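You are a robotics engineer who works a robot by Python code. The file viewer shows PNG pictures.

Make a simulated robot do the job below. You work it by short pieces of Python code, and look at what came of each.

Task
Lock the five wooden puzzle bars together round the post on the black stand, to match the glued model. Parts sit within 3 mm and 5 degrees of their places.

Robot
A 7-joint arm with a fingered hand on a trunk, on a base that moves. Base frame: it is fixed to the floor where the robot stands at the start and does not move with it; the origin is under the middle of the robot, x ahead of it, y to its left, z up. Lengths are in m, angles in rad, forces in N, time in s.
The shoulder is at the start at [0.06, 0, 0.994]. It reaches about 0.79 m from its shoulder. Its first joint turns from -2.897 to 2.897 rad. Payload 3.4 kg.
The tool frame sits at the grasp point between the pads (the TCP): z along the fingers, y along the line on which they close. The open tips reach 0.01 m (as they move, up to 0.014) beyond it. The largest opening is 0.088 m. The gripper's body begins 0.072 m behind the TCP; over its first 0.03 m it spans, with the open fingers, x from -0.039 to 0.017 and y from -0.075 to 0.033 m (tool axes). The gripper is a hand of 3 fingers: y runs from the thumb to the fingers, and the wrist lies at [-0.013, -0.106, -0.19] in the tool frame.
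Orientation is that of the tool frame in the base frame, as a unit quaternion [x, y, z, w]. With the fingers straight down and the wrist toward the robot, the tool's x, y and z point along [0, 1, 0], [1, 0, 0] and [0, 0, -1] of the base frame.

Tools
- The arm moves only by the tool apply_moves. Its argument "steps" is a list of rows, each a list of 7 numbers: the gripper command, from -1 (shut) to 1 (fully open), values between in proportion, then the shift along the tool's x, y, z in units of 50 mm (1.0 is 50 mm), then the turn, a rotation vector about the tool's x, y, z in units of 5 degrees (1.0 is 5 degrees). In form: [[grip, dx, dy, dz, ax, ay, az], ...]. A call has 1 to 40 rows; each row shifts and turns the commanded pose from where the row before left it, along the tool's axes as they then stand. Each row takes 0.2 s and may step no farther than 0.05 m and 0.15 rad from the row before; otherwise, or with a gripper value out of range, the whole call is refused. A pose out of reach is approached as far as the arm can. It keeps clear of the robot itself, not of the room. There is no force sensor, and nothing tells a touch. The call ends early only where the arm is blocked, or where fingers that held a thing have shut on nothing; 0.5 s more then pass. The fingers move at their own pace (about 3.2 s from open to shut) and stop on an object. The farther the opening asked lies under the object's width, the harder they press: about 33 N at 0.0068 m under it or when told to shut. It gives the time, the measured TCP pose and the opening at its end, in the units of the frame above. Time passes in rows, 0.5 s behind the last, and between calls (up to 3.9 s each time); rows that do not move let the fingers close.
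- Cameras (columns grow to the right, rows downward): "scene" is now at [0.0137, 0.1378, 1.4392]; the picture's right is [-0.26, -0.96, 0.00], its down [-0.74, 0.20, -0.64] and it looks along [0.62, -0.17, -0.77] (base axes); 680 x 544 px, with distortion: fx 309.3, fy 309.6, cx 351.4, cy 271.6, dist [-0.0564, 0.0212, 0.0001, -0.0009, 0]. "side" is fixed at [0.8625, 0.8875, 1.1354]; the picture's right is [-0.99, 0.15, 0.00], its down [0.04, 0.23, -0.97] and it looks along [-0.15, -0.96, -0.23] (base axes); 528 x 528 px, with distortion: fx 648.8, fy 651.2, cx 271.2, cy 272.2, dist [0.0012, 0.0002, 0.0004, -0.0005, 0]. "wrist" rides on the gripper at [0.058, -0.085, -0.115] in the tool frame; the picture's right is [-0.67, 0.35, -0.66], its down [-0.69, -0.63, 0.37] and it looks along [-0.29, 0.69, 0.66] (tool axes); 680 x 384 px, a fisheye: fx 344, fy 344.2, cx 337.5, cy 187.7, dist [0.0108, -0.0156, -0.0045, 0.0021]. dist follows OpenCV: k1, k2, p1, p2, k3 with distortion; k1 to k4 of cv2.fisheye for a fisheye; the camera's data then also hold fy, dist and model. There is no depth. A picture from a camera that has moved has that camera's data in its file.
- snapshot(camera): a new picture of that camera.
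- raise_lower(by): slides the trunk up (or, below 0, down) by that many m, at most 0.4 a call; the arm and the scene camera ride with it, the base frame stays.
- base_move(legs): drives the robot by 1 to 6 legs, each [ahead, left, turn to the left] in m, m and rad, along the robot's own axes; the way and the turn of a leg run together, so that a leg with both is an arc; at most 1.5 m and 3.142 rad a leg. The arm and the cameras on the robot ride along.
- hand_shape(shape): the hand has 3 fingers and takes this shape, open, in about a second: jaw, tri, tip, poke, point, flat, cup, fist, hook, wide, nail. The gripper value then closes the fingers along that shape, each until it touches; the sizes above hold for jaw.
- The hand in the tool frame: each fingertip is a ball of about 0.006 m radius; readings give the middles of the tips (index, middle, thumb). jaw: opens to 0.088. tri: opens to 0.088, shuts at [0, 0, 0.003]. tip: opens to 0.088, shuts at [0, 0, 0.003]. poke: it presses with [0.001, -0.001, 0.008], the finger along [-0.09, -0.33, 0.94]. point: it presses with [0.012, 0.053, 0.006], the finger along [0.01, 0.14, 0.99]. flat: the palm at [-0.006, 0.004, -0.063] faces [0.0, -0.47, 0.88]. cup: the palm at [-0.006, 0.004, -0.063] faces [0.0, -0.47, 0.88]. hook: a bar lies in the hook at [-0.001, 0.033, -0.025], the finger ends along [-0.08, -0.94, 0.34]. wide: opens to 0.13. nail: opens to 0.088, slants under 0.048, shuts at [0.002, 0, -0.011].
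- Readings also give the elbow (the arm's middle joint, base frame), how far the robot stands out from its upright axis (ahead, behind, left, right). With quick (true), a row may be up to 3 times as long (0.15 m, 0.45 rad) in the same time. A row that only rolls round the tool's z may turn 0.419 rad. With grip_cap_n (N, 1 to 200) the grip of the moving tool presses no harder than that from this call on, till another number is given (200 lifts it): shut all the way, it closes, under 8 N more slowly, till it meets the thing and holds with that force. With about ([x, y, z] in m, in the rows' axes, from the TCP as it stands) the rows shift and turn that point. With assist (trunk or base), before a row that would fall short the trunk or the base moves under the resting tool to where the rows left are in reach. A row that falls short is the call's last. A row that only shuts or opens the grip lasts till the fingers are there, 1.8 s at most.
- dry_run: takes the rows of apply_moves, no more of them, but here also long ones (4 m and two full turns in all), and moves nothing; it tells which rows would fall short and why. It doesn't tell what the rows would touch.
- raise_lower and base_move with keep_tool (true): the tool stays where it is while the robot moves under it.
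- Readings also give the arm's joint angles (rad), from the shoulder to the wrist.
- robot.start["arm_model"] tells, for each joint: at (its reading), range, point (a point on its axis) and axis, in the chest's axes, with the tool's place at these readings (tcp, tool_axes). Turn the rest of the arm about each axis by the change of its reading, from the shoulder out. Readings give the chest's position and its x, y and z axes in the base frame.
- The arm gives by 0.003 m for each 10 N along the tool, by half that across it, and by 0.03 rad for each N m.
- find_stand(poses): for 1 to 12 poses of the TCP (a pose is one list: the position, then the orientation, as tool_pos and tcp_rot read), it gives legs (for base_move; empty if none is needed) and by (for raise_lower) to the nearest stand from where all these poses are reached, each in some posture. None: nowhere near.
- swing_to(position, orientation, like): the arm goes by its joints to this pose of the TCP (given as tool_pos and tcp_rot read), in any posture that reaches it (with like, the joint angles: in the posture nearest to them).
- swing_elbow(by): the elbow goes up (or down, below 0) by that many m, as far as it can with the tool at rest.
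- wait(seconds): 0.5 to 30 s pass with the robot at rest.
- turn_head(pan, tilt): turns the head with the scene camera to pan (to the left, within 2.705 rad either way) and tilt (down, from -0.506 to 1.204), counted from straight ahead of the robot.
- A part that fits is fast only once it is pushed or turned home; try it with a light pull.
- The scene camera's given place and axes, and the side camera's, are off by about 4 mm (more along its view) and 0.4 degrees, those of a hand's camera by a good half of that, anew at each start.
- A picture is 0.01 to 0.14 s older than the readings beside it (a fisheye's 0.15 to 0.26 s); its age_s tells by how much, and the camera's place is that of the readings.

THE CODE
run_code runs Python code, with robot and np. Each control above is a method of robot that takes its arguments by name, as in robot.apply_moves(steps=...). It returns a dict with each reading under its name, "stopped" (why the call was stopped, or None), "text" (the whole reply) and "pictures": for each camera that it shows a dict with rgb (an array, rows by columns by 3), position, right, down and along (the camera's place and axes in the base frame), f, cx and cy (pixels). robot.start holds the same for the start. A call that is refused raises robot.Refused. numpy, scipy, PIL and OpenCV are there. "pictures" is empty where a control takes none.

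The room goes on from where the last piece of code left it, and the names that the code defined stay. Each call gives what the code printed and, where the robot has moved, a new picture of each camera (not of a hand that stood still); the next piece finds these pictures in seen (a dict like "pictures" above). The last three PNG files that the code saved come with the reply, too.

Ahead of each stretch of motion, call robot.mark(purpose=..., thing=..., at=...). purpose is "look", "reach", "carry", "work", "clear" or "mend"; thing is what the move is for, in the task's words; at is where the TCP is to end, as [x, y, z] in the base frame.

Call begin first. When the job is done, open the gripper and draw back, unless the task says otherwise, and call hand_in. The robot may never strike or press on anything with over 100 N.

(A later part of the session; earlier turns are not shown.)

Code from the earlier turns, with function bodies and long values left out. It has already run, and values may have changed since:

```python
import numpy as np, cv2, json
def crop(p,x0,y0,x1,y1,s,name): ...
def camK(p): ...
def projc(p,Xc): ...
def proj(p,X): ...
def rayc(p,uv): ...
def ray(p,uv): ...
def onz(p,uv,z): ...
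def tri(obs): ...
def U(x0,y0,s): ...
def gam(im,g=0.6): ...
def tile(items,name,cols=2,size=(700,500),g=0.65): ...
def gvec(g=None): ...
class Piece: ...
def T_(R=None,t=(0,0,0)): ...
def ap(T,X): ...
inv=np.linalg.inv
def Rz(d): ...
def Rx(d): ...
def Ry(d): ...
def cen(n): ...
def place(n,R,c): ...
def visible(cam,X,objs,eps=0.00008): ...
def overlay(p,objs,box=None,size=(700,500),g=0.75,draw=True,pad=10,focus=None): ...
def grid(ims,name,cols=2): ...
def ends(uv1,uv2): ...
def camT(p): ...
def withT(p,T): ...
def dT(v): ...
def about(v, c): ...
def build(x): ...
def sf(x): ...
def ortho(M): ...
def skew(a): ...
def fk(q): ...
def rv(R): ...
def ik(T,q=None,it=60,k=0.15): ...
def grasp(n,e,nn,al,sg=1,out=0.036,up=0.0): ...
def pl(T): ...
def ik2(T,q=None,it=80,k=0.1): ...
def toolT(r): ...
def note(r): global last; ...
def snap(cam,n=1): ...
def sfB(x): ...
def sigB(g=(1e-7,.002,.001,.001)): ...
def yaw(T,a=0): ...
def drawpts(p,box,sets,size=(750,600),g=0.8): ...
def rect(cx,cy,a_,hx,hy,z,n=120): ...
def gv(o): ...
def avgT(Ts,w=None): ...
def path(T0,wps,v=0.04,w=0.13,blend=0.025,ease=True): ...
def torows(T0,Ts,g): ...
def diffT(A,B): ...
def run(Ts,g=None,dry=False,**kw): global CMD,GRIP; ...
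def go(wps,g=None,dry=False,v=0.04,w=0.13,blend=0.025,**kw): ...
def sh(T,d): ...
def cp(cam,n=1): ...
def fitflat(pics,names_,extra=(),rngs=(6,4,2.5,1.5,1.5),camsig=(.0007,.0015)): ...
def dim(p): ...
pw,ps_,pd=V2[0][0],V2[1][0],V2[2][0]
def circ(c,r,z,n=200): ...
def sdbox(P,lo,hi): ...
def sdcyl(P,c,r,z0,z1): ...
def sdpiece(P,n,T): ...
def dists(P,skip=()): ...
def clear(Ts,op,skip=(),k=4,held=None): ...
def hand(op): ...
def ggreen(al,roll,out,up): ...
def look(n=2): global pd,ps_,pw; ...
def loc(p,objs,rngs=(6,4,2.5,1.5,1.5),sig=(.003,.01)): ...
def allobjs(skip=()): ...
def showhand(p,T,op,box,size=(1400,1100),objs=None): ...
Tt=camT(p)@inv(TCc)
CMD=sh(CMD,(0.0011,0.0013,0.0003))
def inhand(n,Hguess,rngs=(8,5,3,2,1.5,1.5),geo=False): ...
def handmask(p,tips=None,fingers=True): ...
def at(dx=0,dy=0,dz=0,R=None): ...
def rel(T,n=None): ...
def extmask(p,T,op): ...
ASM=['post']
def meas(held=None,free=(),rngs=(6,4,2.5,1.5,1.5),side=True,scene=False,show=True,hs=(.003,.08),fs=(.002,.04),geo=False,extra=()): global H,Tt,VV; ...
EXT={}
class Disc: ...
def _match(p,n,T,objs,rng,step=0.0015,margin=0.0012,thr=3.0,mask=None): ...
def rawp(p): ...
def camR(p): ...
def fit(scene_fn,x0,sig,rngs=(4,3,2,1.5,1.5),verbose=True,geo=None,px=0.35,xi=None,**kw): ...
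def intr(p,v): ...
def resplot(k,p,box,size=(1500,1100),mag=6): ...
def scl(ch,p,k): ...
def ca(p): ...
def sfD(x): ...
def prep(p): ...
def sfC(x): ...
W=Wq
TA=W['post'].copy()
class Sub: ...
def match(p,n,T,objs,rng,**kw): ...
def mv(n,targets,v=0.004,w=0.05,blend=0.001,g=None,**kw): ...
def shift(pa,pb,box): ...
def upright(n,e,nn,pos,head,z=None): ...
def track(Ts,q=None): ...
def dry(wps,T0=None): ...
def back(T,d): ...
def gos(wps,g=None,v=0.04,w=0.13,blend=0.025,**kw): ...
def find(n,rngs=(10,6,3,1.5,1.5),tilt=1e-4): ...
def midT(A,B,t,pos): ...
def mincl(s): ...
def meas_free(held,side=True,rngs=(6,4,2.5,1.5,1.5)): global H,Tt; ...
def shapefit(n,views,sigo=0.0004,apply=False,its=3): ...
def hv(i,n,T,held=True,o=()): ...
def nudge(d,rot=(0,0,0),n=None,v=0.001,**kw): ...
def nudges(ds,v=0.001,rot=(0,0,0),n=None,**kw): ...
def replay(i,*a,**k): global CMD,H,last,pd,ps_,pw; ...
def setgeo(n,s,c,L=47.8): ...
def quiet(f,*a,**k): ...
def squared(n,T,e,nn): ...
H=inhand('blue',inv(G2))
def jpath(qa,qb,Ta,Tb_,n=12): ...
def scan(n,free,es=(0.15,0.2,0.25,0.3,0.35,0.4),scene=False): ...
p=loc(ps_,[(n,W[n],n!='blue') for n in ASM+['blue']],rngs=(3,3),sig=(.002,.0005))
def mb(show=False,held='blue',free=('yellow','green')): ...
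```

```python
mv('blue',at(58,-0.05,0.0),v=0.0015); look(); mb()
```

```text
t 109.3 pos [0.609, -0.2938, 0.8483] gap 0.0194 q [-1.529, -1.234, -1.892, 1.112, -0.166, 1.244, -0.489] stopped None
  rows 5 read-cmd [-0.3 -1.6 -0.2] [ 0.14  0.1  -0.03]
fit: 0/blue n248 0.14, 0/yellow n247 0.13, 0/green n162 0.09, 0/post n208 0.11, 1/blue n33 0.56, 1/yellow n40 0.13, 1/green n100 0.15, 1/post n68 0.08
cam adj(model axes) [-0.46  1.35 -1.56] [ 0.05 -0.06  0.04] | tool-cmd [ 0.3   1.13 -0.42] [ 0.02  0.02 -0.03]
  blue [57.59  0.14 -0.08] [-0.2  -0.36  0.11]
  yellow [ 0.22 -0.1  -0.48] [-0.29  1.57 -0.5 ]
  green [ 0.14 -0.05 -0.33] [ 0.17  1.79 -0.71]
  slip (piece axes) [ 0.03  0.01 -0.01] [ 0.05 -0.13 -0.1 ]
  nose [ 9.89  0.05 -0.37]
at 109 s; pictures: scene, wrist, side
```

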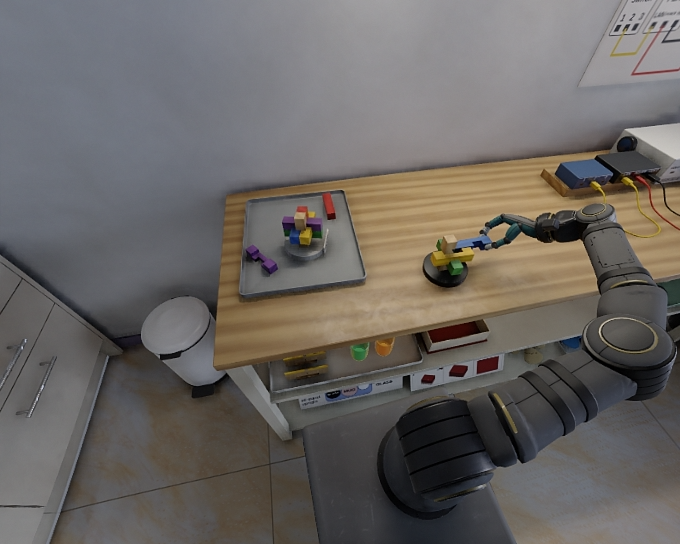

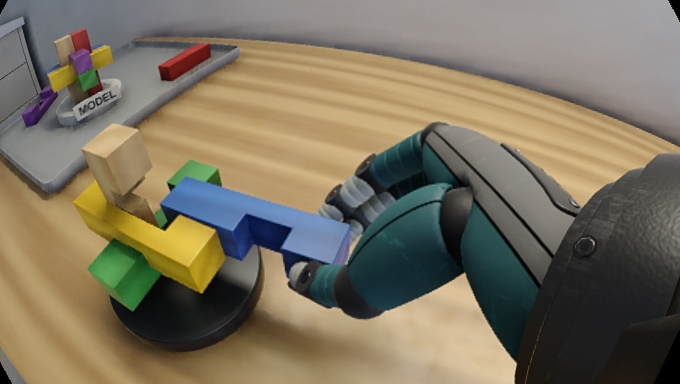

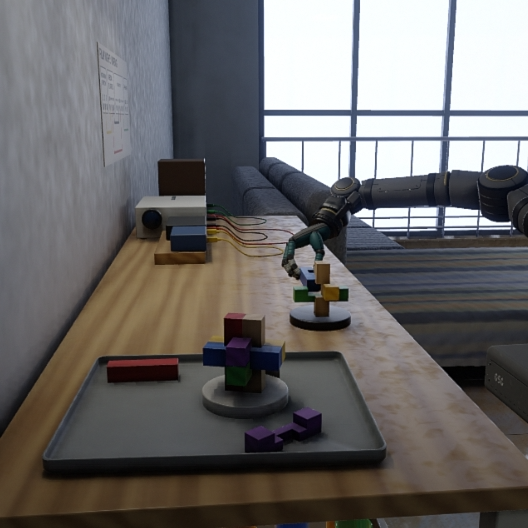

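```python
mv('blue',at(49,0.25,0.0),v=0.003); look(); mb()
grid([resplot(1,VV[1][0],np.array((288,258,350,320)),size=(900,900),mag=4)],'a.png',1)
```

```text
t 110.7 pos [0.6096, -0.2862, 0.8473] gap 0.0194 q [-1.506, -1.227, -1.883, 1.164, -0.161, 1.216, -0.482] stopped None
  rows 5 read-cmd [-0.1 -2.5 -1.1] [0.12 0.12 0.1 ]
fit: 0/blue n250 0.17, 0/yellow n246 0.11, 0/green n137 0.09, 0/post n199 0.11, 1/blue n36 0.67, 1/yellow n39 0.12, 1/green n100 0.13, 1/post n66 0.08
cam adj(model axes) [-0.17  2.84 -0.41] [ 0.1  -0.17  0.11] | tool-cmd [ 0.19  0.77 -0.86] [-0.02  0.02  0.25]
  blue [48.91 -0.33 -0.39] [-0.03 -0.11  0.18]
  yellow [ 0.16 -0.36 -0.55] [-0.24  1.34 -1.11]
  green [ 0.33 -0.34 -0.33] [ 0.23  1.62 -1.37]
  slip (piece axes) [ 0.03 -0.03  0.05] [ 0.01 -0.11 -0.09]
  nose [ 1.21 -0.48 -0.48]
at 111 s; pictures: scene, wrist, side, a.png
```

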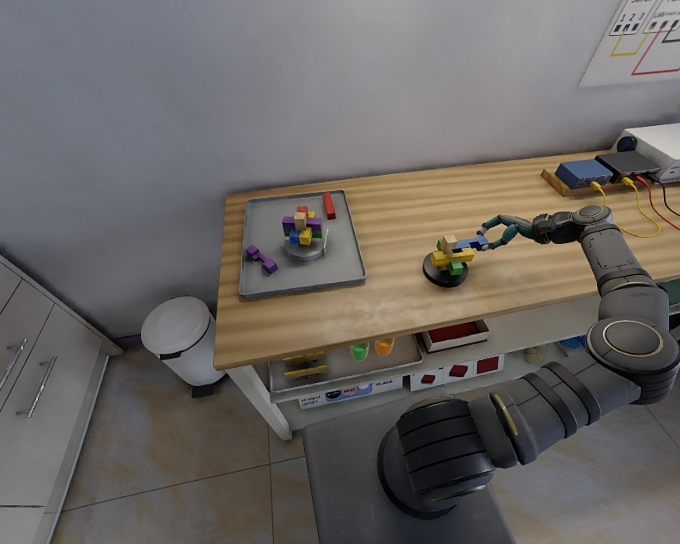

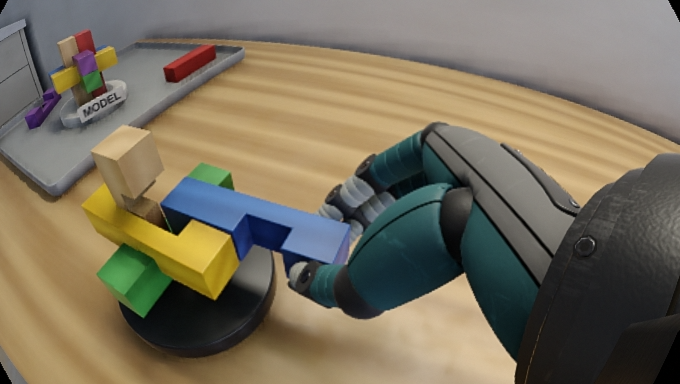

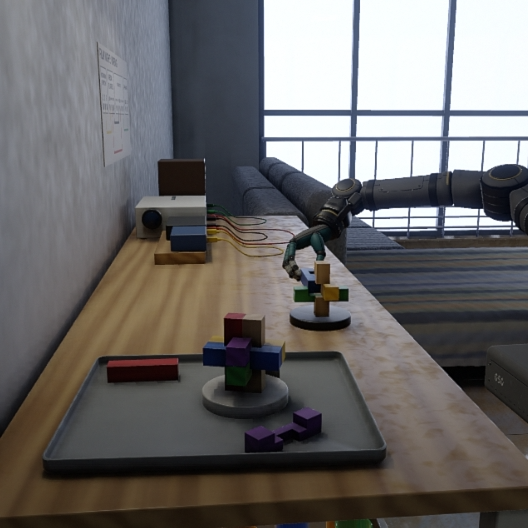

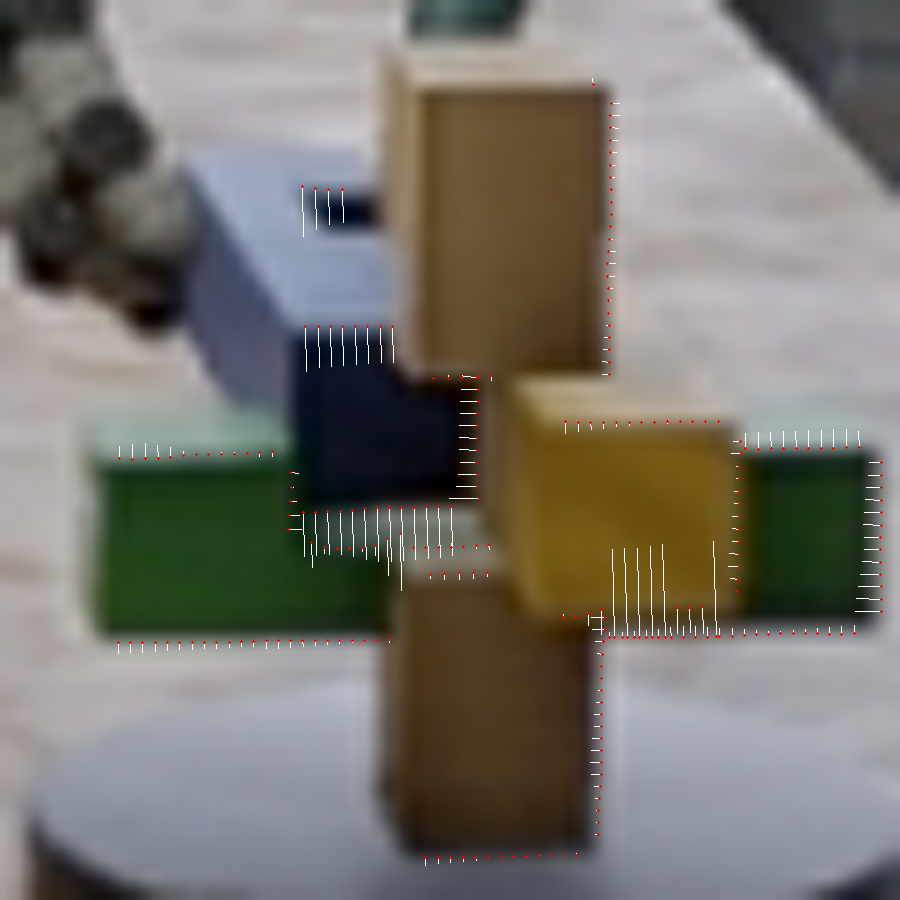

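```python
scan('blue',['yellow','green'],es=(0.35,0.4,0.45,0.5),scene=True)
setgeo('blue',.43,.43,47.57); mb()
```

```text
0.35 ['0/blue n239 0.13', '1/blue n35 0.39', '2/blue n113 0.12']   blue [49.25 -0.74  0.25] [-0.03 -0.35  0.01]
0.4 ['0/blue n239 0.14', '1/blue n35 0.26', '2/blue n110 0.09']   blue [49.4  -0.96  0.55] [-0.01 -0.43 -0.08]
0.45 ['0/blue n241 0.15', '1/blue n34 0.19', '2/blue n111 0.10']   blue [49.51 -1.17  0.83] [ 0.02 -0.54 -0.2 ]
0.5 ['0/blue n240 0.17', '1/blue n27 0.10', '2/blue n111 0.12']   blue [49.58 -1.3   1.05] [ 0.08 -0.62 -0.27]
fit: 0/blue n239 0.16, 0/yellow n246 0.11, 0/green n138 0.09, 0/post n199 0.11, 1/blue n35 0.18, 1/yellow n39 0.12, 1/green n100 0.13, 1/post n66 0.08
cam adj(model axes) [-0.18  2.84 -0.44] [ 0.1  -0.16  0.11] | tool-cmd [ 0.18  0.76 -0.88] [-0.03  0.03  0.24]
  blue [49.56 -1.14  0.76] [-0.   -0.49 -0.16]
  yellow [ 0.15 -0.36 -0.56] [-0.24  1.34 -1.12]
  green [ 0.31 -0.34 -0.35] [ 0.23  1.66 -1.37]
  slip (piece axes) [-0.21  0.27 -0.42] [-0.07  0.16  0.13]
  nose [ 1.86 -1.01  0.35]
at 111 s; pictures: none, as the robot has not moved
```

```python
mv('blue',at(48.8,0.25,-0.1),v=0.0008); look(); mb()
```

```text
t 111.8 pos [0.6117, -0.2839, 0.8453] gap 0.0194 q [-1.511, -1.236, -1.883, 1.161, -0.157, 1.218, -0.482] stopped None
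  rows 5 read-cmd [ 0.4 -0.9 -1.9] [ 0.06 -0.09 -0.15]
fit: 0/blue n240 0.14, 0/yellow n246 0.11, 0/green n139 0.10, 0/post n202 0.10, 1/blue n33 0.22, 1/yellow n39 0.10, 1/green n100 0.14, 1/post n68 0.08
cam adj(model axes) [-0.67  0.58 -0.16] [ 0.   -0.11  0.16] | tool-cmd [-0.45  0.55 -0.95] [0.04 0.08 0.02]
  blue [48.02  0.3  -0.26] [0.13 0.4  0.05]
  yellow [ 0.15 -0.08 -0.57] [-0.28  1.59 -0.17]
  green [ 0.09 -0.08 -0.36] [ 0.01  1.7  -0.35]
  slip (piece axes) [-0.16  0.11 -0.13] [0.06 0.34 0.28]
  nose [0.32 0.25 0.07]
at 112 s; pictures: scene, wrist, side
```

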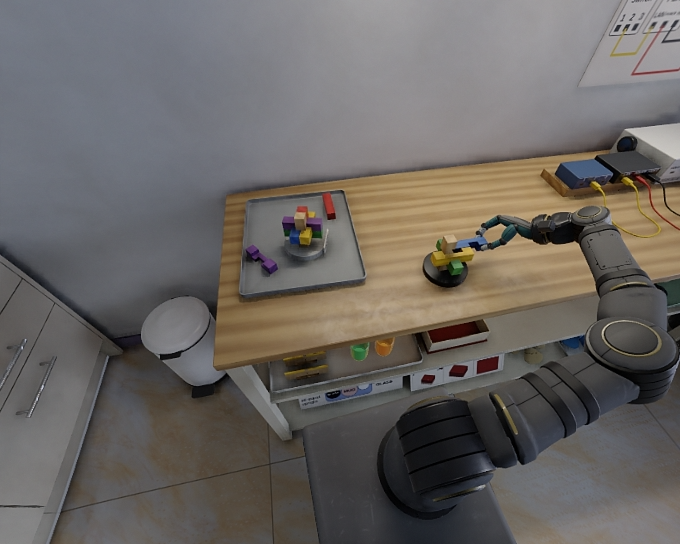

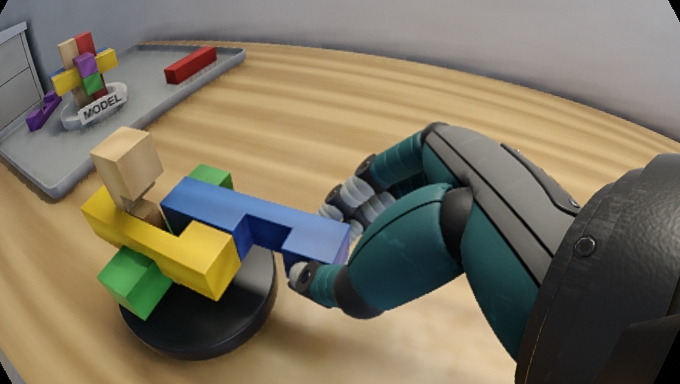

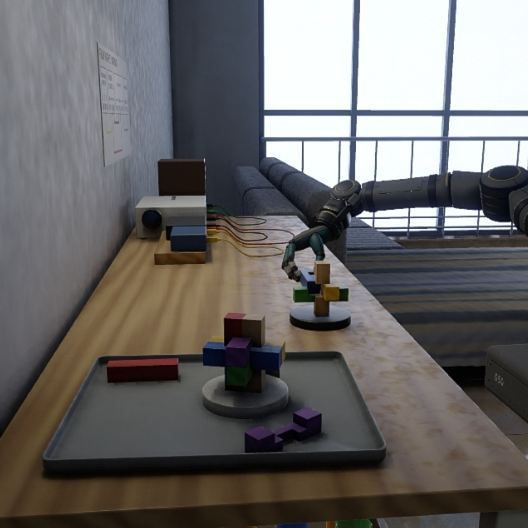

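```python
nudges([(-2.5,0,0)],v=0.0012); look(); mb()
p_,r_=rel(W['blue'],'blue')
if p_[0]<46.5 and abs(r_).max()<1.5:
    mv('blue',at(35,0.2,-0.1),v=0.003); look(); mb()
```

```text
t 112.9 pos [0.6095, -0.2828, 0.8463] gap 0.0194 q [-1.506, -1.232, -1.881, 1.175, -0.157, 1.21, -0.48] stopped None
  rows 5 read-cmd [-1.9 -2.3 -0.9] [ 0.06 -0.09 -0.15]
fit: 0/blue n224 0.15, 0/yellow n246 0.10, 0/green n139 0.10, 0/post n203 0.11, 1/blue n36 0.18, 1/yellow n40 0.08, 1/green n90 0.11, 1/post n65 0.06
cam adj(model axes) [-1.77  1.64 -0.51] [ 0.12 -0.13  0.11] | tool-cmd [ 0.13  0.53 -0.94] [0.12 0.07 0.07]
  blue [46.    0.53  0.19] [-0.79  0.09 -0.84]
  yellow [-0.26  0.35 -0.59] [-0.18 -0.14  0.51]
  green [-0.25  0.79 -0.36] [0.08 0.04 0.54]
  slip (piece axes) [-0.1   0.28  0.44] [-1.   -0.3  -0.95]
  nose [-1.69  1.24  0.26]
t 114.2 pos [0.6104, -0.2715, 0.8469] gap 0.0196 q [-1.478, -1.225, -1.866, 1.241, -0.154, 1.171, -0.489] stopped None
  rows 6 read-cmd [-1.7 -1.9 -0.1] [ 0.09 -0.34 -0.36]
fit: 0/blue n204 0.16, 0/yellow n248 0.11, 0/green n144 0.08, 0/post n184 0.12, 1/blue n26 0.18, 1/yellow n39 0.10, 1/green n91 0.11, 1/post n64 0.07
cam adj(model axes) [ 0.15  1.6  -0.77] [-0.08 -0.06  0.18] | tool-cmd [ 1.45  0.69 -1.28] [ 0.19  0.   -0.22]
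  blue [36.23  0.77 -0.57] [-0.23 -0.01 -0.5 ]
  yellow [-0.36  0.37 -0.67] [-0.26 -0.07  0.34]
  green [-0.32  0.81 -0.4 ] [0.04 0.13 0.51]
  slip (piece axes) [-0.1   0.23 -0.08] [-0.3   0.06 -0.21]
  nose [-11.47   1.18  -0.58]
at 114 s; pictures: scene, wrist, side
```

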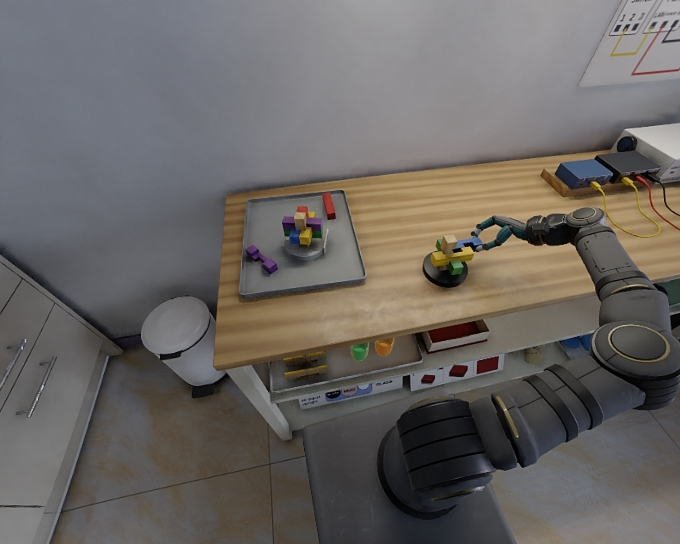

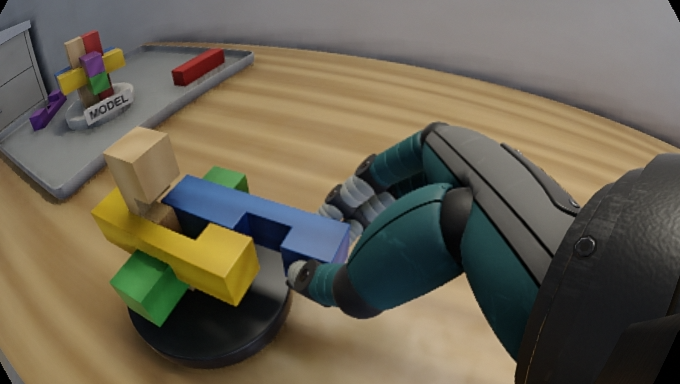

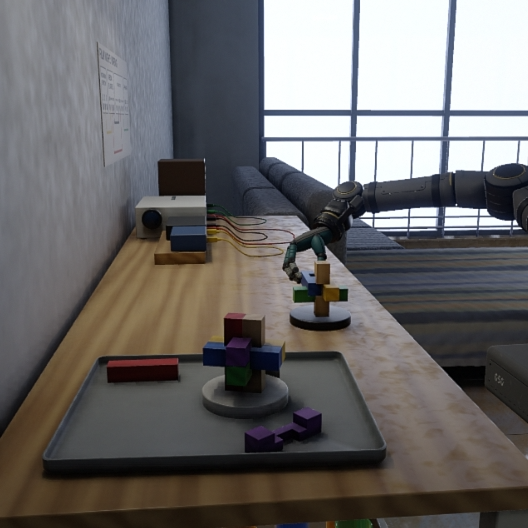

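```python
print(clear(at(20.5,0.6,-0.3)@inv(H),0.018,('blue',)),'|',clear(at(20.5,0.6,-0.3)@inv(H),0.032,('blue',)))
mv('blue',at(26,0.6,-0.3),v=0.003); look(); mb()
mv('blue',at(20.8,0.6,-0.3),v=0.002); look(); mb(True)
```

```text
thumb-yellow 2.7 index-green 34.5 middle-stand 37.7 thumb-post 50.1 | thumb-yellow 2.7 index-green 34.6 middle-stand 38.8 thumb-post 50.2
t 115.7 pos [0.6117, -0.2612, 0.846] gap 0.0196 q [-1.463, -1.213, -1.857, 1.293, -0.152, 1.143, -0.482] stopped None
  rows 6 read-cmd [-1.1 -1.8 -1.2] [ 0.01 -0.07 -0.32]
fit: 0/blue n166 0.15, 0/yellow n248 0.10, 0/green n145 0.09, 0/post n175 0.11, 1/blue n39 0.28, 1/yellow n39 0.16, 1/green n84 0.12, 1/post n64 0.08
cam adj(model axes) [ 0.01  0.74 -1.63] [ 0.09 -0.08  0.23] | tool-cmd [-0.37  0.62 -1.42] [ 0.06 -0.02 -0.14]
  blue [24.24  0.51 -0.43] [0.19 0.48 0.32]
  yellow [ 0.18  0.31 -0.6 ] [-0.29  1.12  0.28]
  green [-0.03  0.76 -0.36] [0.04 1.26 0.45]
  slip (piece axes) [0.05 0.06 0.03] [0.32 0.5  0.25]
  nose [-23.46   0.25  -0.03]
t 116.6 pos [0.6137, -0.2579, 0.8474] gap 0.0193 q [-1.456, -1.203, -1.854, 1.314, -0.154, 1.129, -0.478] stopped None
  rows 4 read-cmd [ 0.9 -2.  -0.3] [-0.06 -0.09 -0.02]
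fit: 0/blue n153 0.19, 0/yellow n238 0.12, 0/green n145 0.10, 0/post n188 0.12, 1/blue n42 0.32, 1/yellow n39 0.79, 1/green n84 0.12, 1/post n59 0.07
cam adj(model axes) [-1.38  1.16 -0.87] [ 0.02 -0.03  0.15] | tool-cmd [-0.02  1.12 -1.03] [0.17 0.05 0.06]
  blue [21.09  0.59  0.28] [ 1.71 -0.14  0.7 ]
  yellow [-0.37  0.29 -0.67] [-0.14  0.07  0.6 ]
  green [-0.07  0.62 -0.16] [0.11 0.21 0.42]
  slip (piece axes) [-0.03 -0.39  0.13] [ 1.6  -0.21  0.5 ]
  nose [-26.6    0.01   0.15]
at 117 s; pictures: scene, wrist, side, a.png
```

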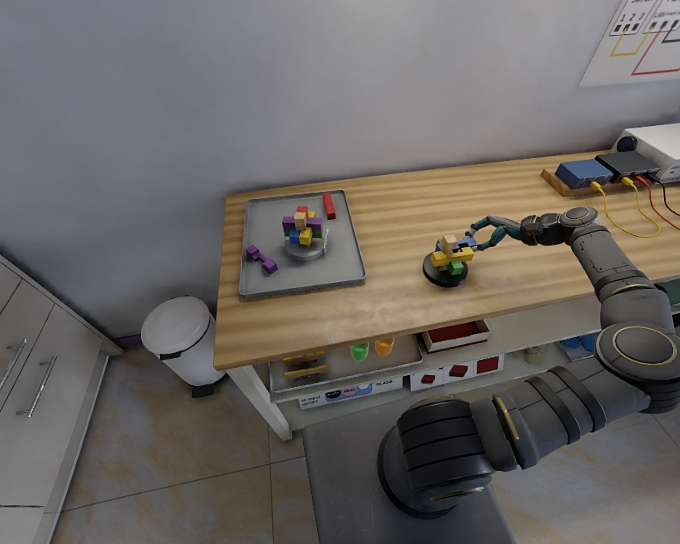

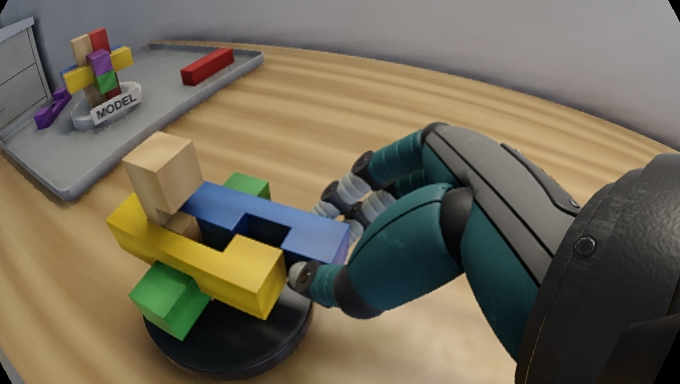

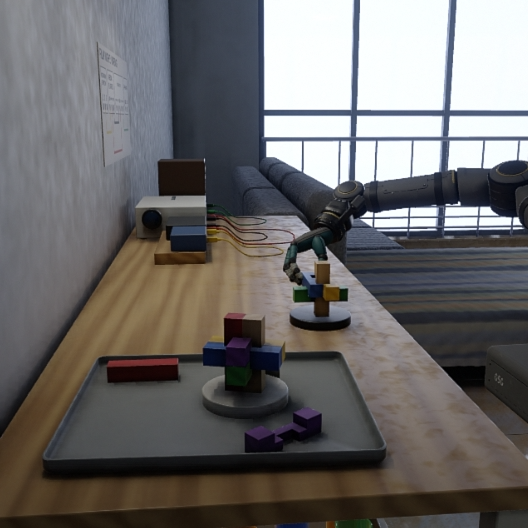

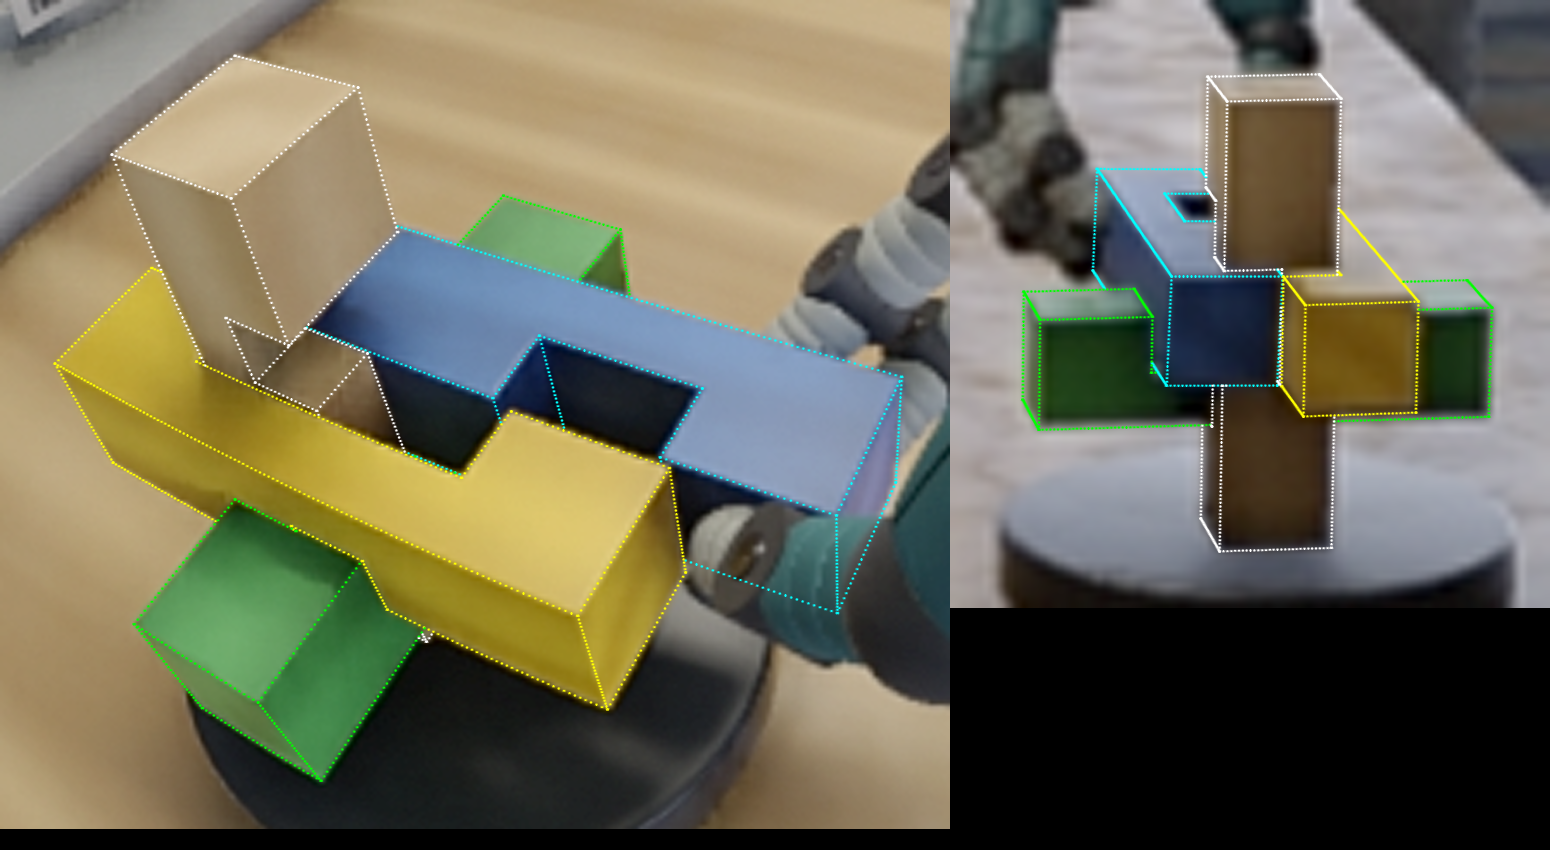

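```python
r=run([CMD]*4,[gv(0.019),gv(0.022),gv(0.025),gv(0.033)]); ASM.append('blue'); look(); meas(None,['blue','yellow','green'],fs=(.001,.04)); print(last['fingertips'])
print('thumb',ap(inv(TA)@Tt,last['fingertips'][2])*1000)
```

```text
t 117.9 pos [0.6133, -0.2577, 0.8474] gap 0.0345 q [-1.456, -1.203, -1.854, 1.314, -0.154, 1.131, -0.478] stopped None
  rows 4 read-cmd [ 0.5 -1.8 -0.3] [ 0.09 -0.09 -0.02]
fit: 0/blue n137 0.12, 0/yellow n238 0.10, 0/green n149 0.11, 0/post n188 0.10, 1/blue n44 0.25, 1/yellow n39 0.16, 1/green n84 0.13, 1/post n53 0.09
cam adj(model axes) [-0.76  0.85 -0.91] [ 0.03 -0.09  0.23] | tool-cmd [-0.2   0.58 -0.86] [ 0.14 -0.05  0.13]
  blue [21.06  0.28 -1.74] [0.02 2.78 0.65]
  yellow [ 0.21  0.24 -0.78] [-0.38  1.35  0.33]
  green [ 0.18  0.6  -0.42] [-0.05  1.49  0.23]
[[0.0061, 0.0237, 0.0035], [-0.0104, 0.0225, 0.0028], [0.0, -0.0243, 0.0021]]
thumb [ 57.2295 -12.6328   1.9683]
at 118 s; pictures: scene, wrist, side, a.png
```

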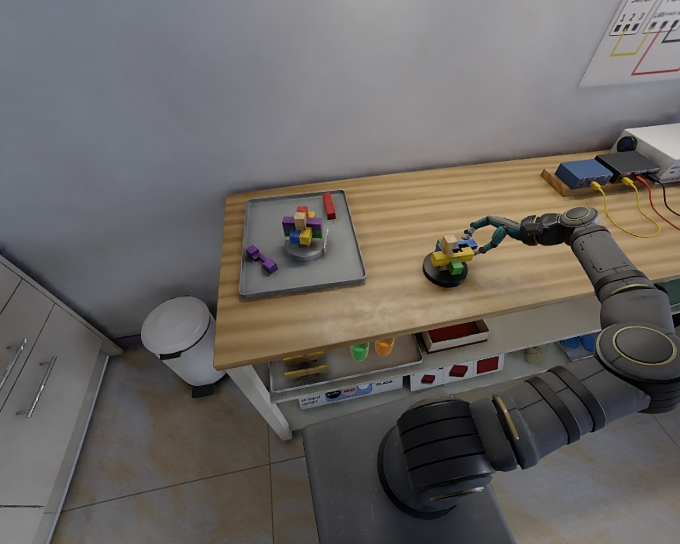

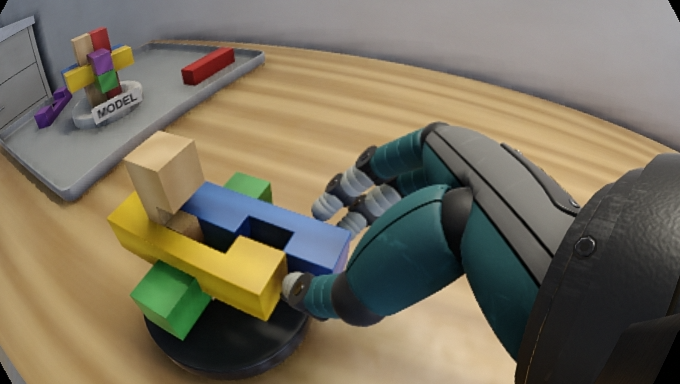

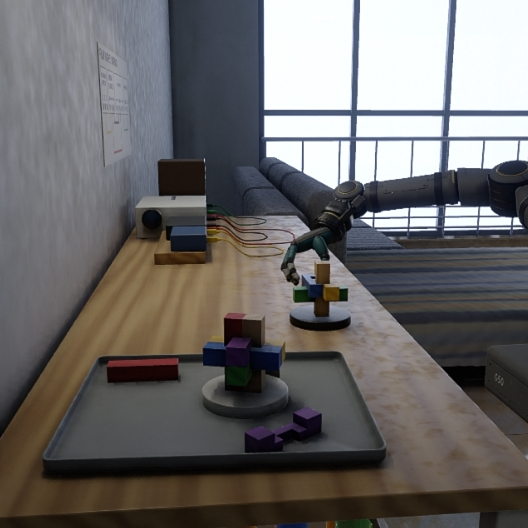

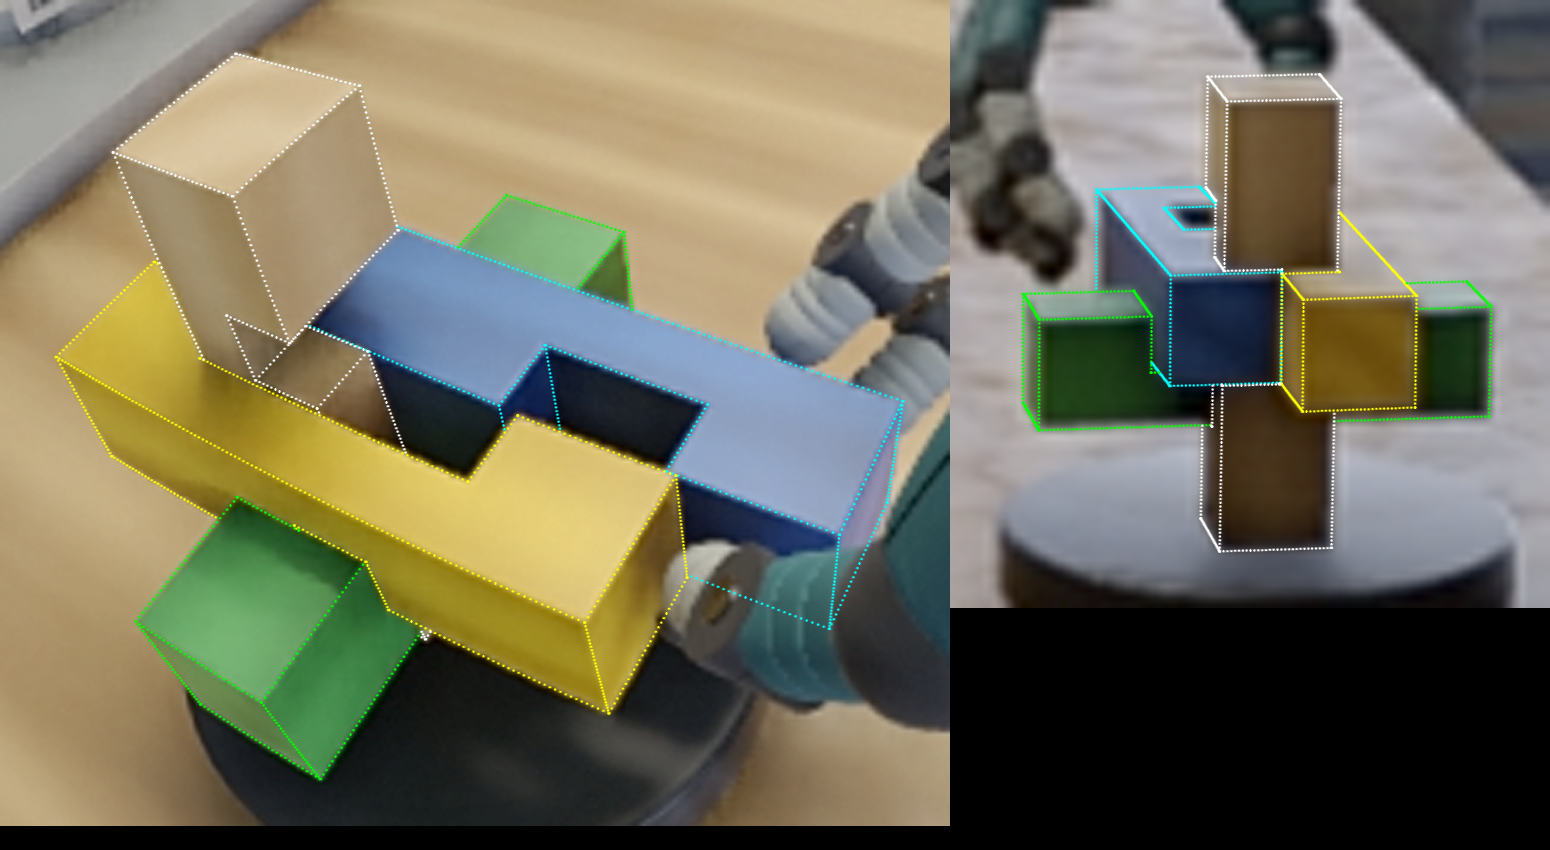

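```python
def thumbto(ps,v,k=2):
    th=ap(inv(TA)@Tt,last['fingertips'][k])*1000; return nudges([np.array(p)-th for p in ps],v=v)
robot.mark(purpose='reach',thing='blue puzzle bar',at=ap(TA,[.08,.037,0]).tolist())
thumbto([(82,-11,0),(82,10,-2.5),(78,12.5,-2.8)],0.012); look(); meas(None,['blue','yellow','green'],fs=(.001,.04),show=False)
robot.mark(purpose='work',thing='blue puzzle bar',at=ap(TA,[.056,.037,0]).tolist())
thumbto([(68,12.5,-1.2)],0.003); look(); W['blue']=at(13.5,0.3,-0.8,Ry(1.5)); meas(None,['blue','yellow','green'],fs=(.002,.04),rngs=(8,5,3,1.5,1.5))
```

```text
t 119.6 pos [0.6359, -0.28, 0.8413] gap 0.0345 q [-1.6, -1.269, -1.885, 1.079, -0.178, 1.216, -0.485] stopped None
  rows 7 read-cmd [-1.  -2.1 -1.6] [ 0.09 -0.09 -0.02]
fit: 0/blue n200 0.13, 0/yellow n229 0.11, 0/green n114 0.07, 0/post n194 0.09, 1/blue n39 0.19, 1/yellow n39 0.14, 1/green n84 0.12, 1/post n78 0.08
cam adj(model axes) [0.93 0.35 0.52] [-0.01  0.    0.13] | tool-cmd [ 0.36 -0.27 -1.23] [0.12 0.04 0.23]
  blue [21.2   0.01 -1.44] [-0.48  2.46  0.41]
  yellow [ 0.15  0.25 -0.75] [-0.47  1.39  0.37]
  green [-0.06  0.7  -0.49] [-0.02  1.72  0.33]
t 121.0 pos [0.6381, -0.2693, 0.8442] gap 0.0345 q [-1.583, -1.251, -1.876, 1.14, -0.175, 1.178, -0.469] stopped None
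  rows 6 read-cmd [-0.2 -2.  -0.6] [ 0.09 -0.09 -0.02]
fit: 0/blue n198 0.15, 0/yellow n229 0.11, 0/green n140 0.08, 0/post n182 0.11, 1/blue n39 0.15, 1/yellow n39 0.08, 1/green n84 0.12, 1/post n73 0.08
cam adj(model axes) [ 1.07  1.48 -1.54] [ 0.04 -0.02  0.18] | tool-cmd [ 0.39  1.31 -1.32] [0.17 0.06 0.17]
  blue [13.16  0.97 -1.06] [-0.41  1.43  0.61]
  yellow [ 0.25  0.2  -0.45] [-0.47  1.54  0.22]
  green [ 0.02  0.63 -0.33] [0.15 1.77 0.07]
at 121 s; pictures: scene, wrist, side, a.png
```

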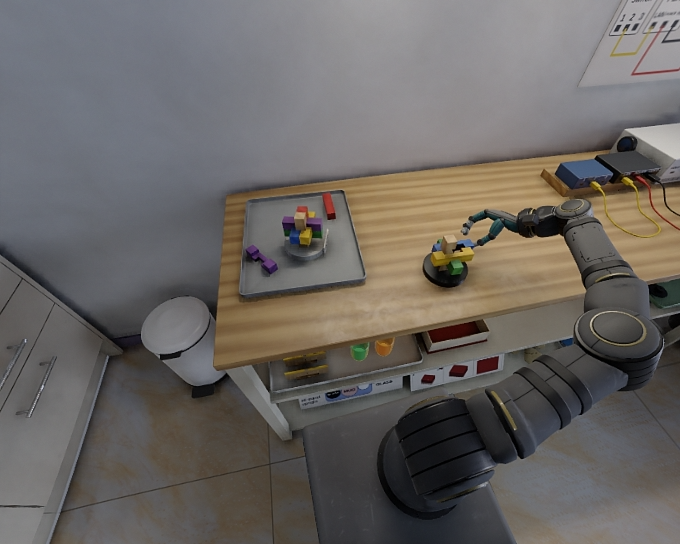

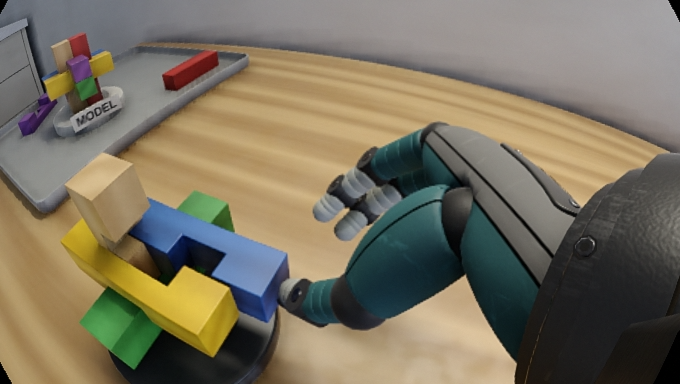

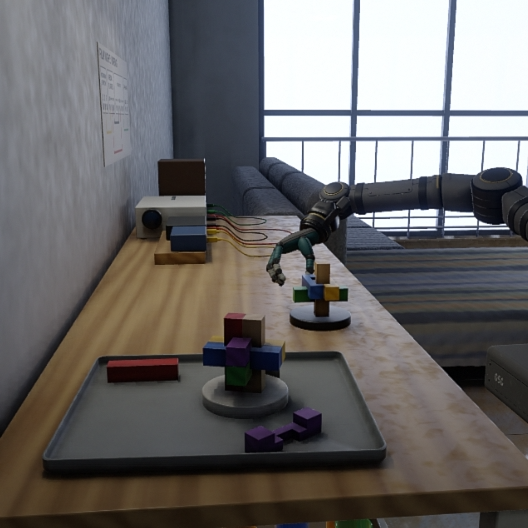

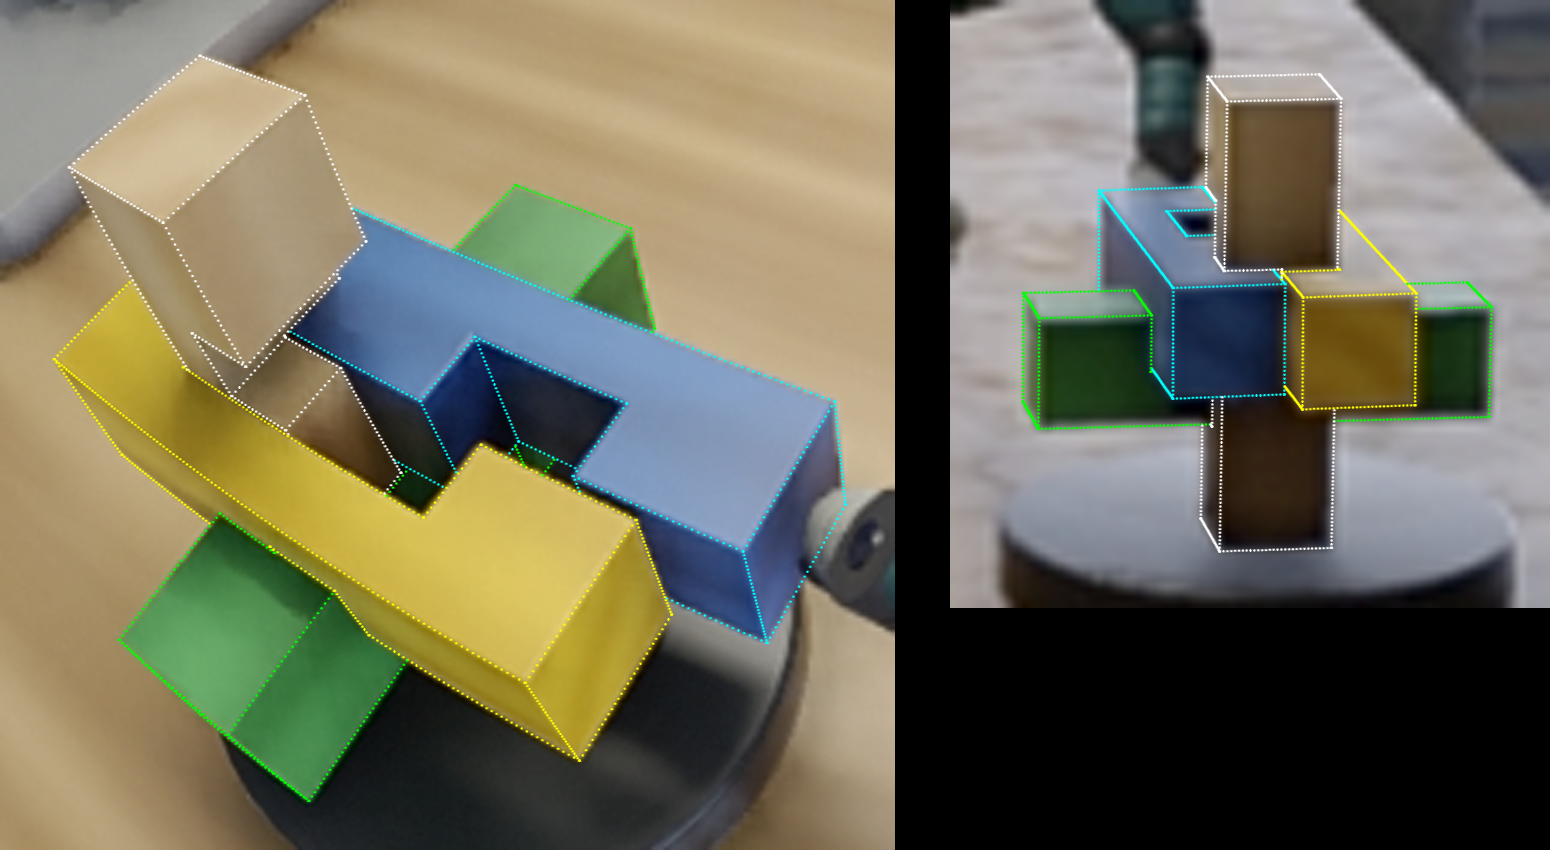

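```python
nudges([(-10,-0.7,0.8)],v=0.003); look(); W['blue']=at(3.2,0.6,-0.6,Ry(0.5)); meas(None,['blue','yellow','green'],fs=(.002,.04),rngs=(8,5,3,1.5,1.5),show=False)
dx=rel(W['blue'],'blue')[0][0]
if 1.5<dx<5:
    nudges([(-(dx-1.0),0,0)],v=0.001); look(); meas(None,['blue','yellow','green'],fs=(.002,.04),rngs=(8,5,3,1.5,1.5))
```

```text
t 122.4 pos [0.6373, -0.2585, 0.8455] gap 0.0345 q [-1.557, -1.234, -1.868, 1.206, -0.171, 1.141, -0.459] stopped None
  rows 6 read-cmd [-0.8 -1.2 -0.1] [-0.06 -0.15  0.13]
fit: 0/blue n188 0.16, 0/yellow n238 0.11, 0/green n139 0.10, 0/post n190 0.08, 1/blue n39 0.30, 1/yellow n39 0.10, 1/green n84 0.13, 1/post n73 0.08
cam adj(model axes) [ 0.13  1.75 -0.2 ] [ 0.08 -0.03  0.15] | tool-cmd [-0.18  1.3  -0.64] [0.18 0.02 0.18]
  blue [ 2.51  0.74 -0.95] [-0.52  1.44 -0.66]
  yellow [ 0.13  0.14 -0.59] [-0.58  1.5   0.08]
  green [-0.01  0.59 -0.38] [-0.02  1.72  0.11]
t 123.3 pos [0.6371, -0.2563, 0.8444] gap 0.0345 q [-1.553, -1.232, -1.866, 1.218, -0.171, 1.134, -0.457] stopped None
  rows 4 read-cmd [-1.1 -0.5 -1.2] [ 0.12 -0.06 -0.09]
fit: 0/blue n169 0.25, 0/yellow n209 0.11, 0/green n131 0.11, 0/post n170 0.09, 1/blue n26 1.22, 1/yellow n39 0.14, 1/green n86 0.13, 1/post n67 0.09
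cam adj(model axes) [1.16 1.66 0.21] [-0.03 -0.01  0.16] | tool-cmd [-0.62  0.98 -1.35] [0.13 0.02 0.2 ]
  blue [ 1.91 -1.45  2.62] [ 0.16  1.78 -0.88]
  yellow [ 0.08  0.11 -0.59] [-0.64  1.46 -0.02]
  green [-0.05  0.55 -0.37] [-0.1   1.67  0.09]
at 123 s; pictures: scene, wrist, side, a.png
```

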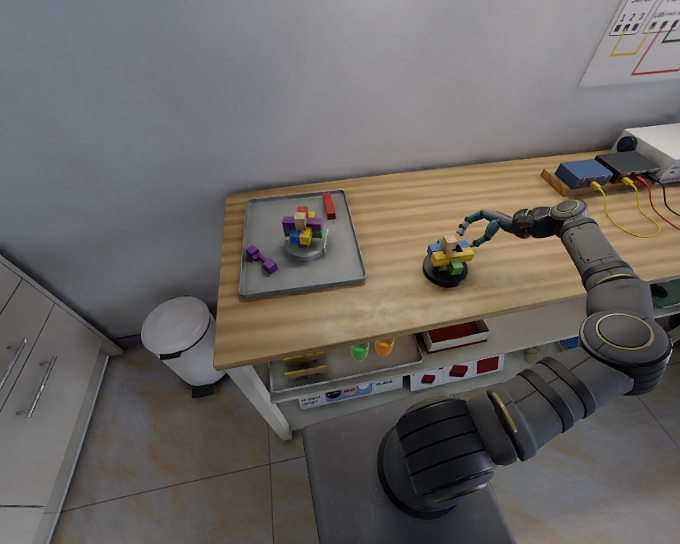

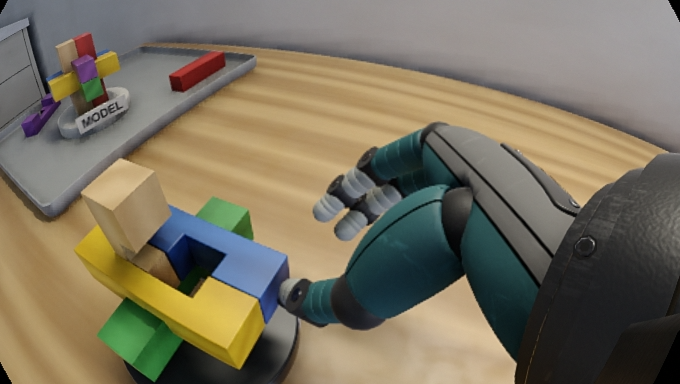

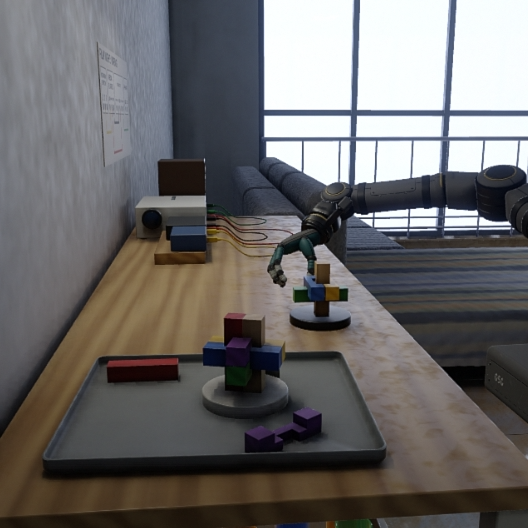

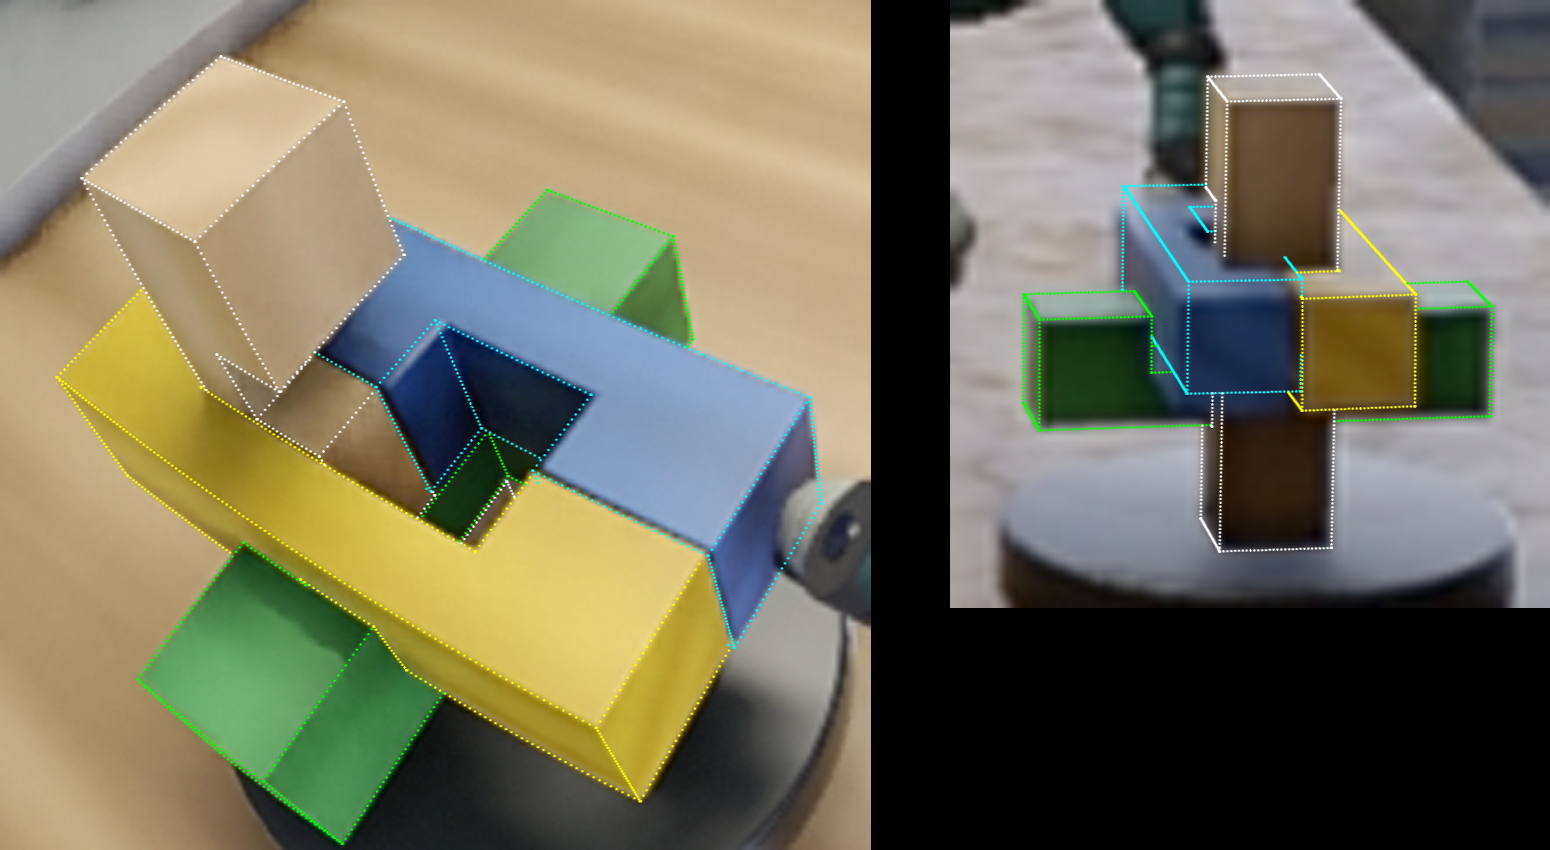

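```python
W['blue']=at(0.6,0.7,-0.9,Ry(1.4)@Rz(-0.6)); meas(None,['blue','yellow','green'],fs=(.0004,.02),rngs=(8,4,2,1.5,1.5),show=False)
W['blue']=at(0.6,0.7,-0.9,Ry(1.4)@Rz(-0.6)); pw=dict(VV[0][0]); meas(None,['blue','yellow','green'],fs=(.0004,.02),rngs=(2,1.5,1.5))
```

```text
fit: 0/blue n173 0.18, 0/yellow n229 0.11, 0/green n132 0.09, 0/post n192 0.09, 1/blue n39 0.27, 1/yellow n39 0.17, 1/green n84 0.13, 1/post n67 0.09
cam adj(model axes) [1.15 1.7  0.24] [-0.01 -0.03  0.18] | tool-cmd [-0.63  1.02 -1.33] [0.15 0.   0.22]
  blue [ 0.75  0.4  -0.41] [-1.3   1.6  -0.86]
  yellow [ 0.02  0.15 -0.69] [-0.62  1.5   0.  ]
  green [-0.04  0.57 -0.38] [-0.08  1.64  0.09]
fit: 0/blue n170 0.14, 0/yellow n238 0.12, 0/green n136 0.09, 0/post n192 0.09, 1/blue n39 0.42, 1/yellow n39 0.12, 1/green n84 0.13, 1/post n73 0.09
cam adj(model axes) [0.04 0.   0.04] [0.01 0.02 0.02] | tool-cmd [-0.6   1.02 -1.29] [0.16 0.02 0.24]
  blue [ 0.62  0.78 -0.89] [-0.61  1.58 -0.8 ]
  yellow [ 0.09  0.13 -0.63] [-0.61  1.5   0.02]
  green [-0.02  0.58 -0.36] [-0.05  1.66  0.11]
at 123 s; pictures: a.png
```

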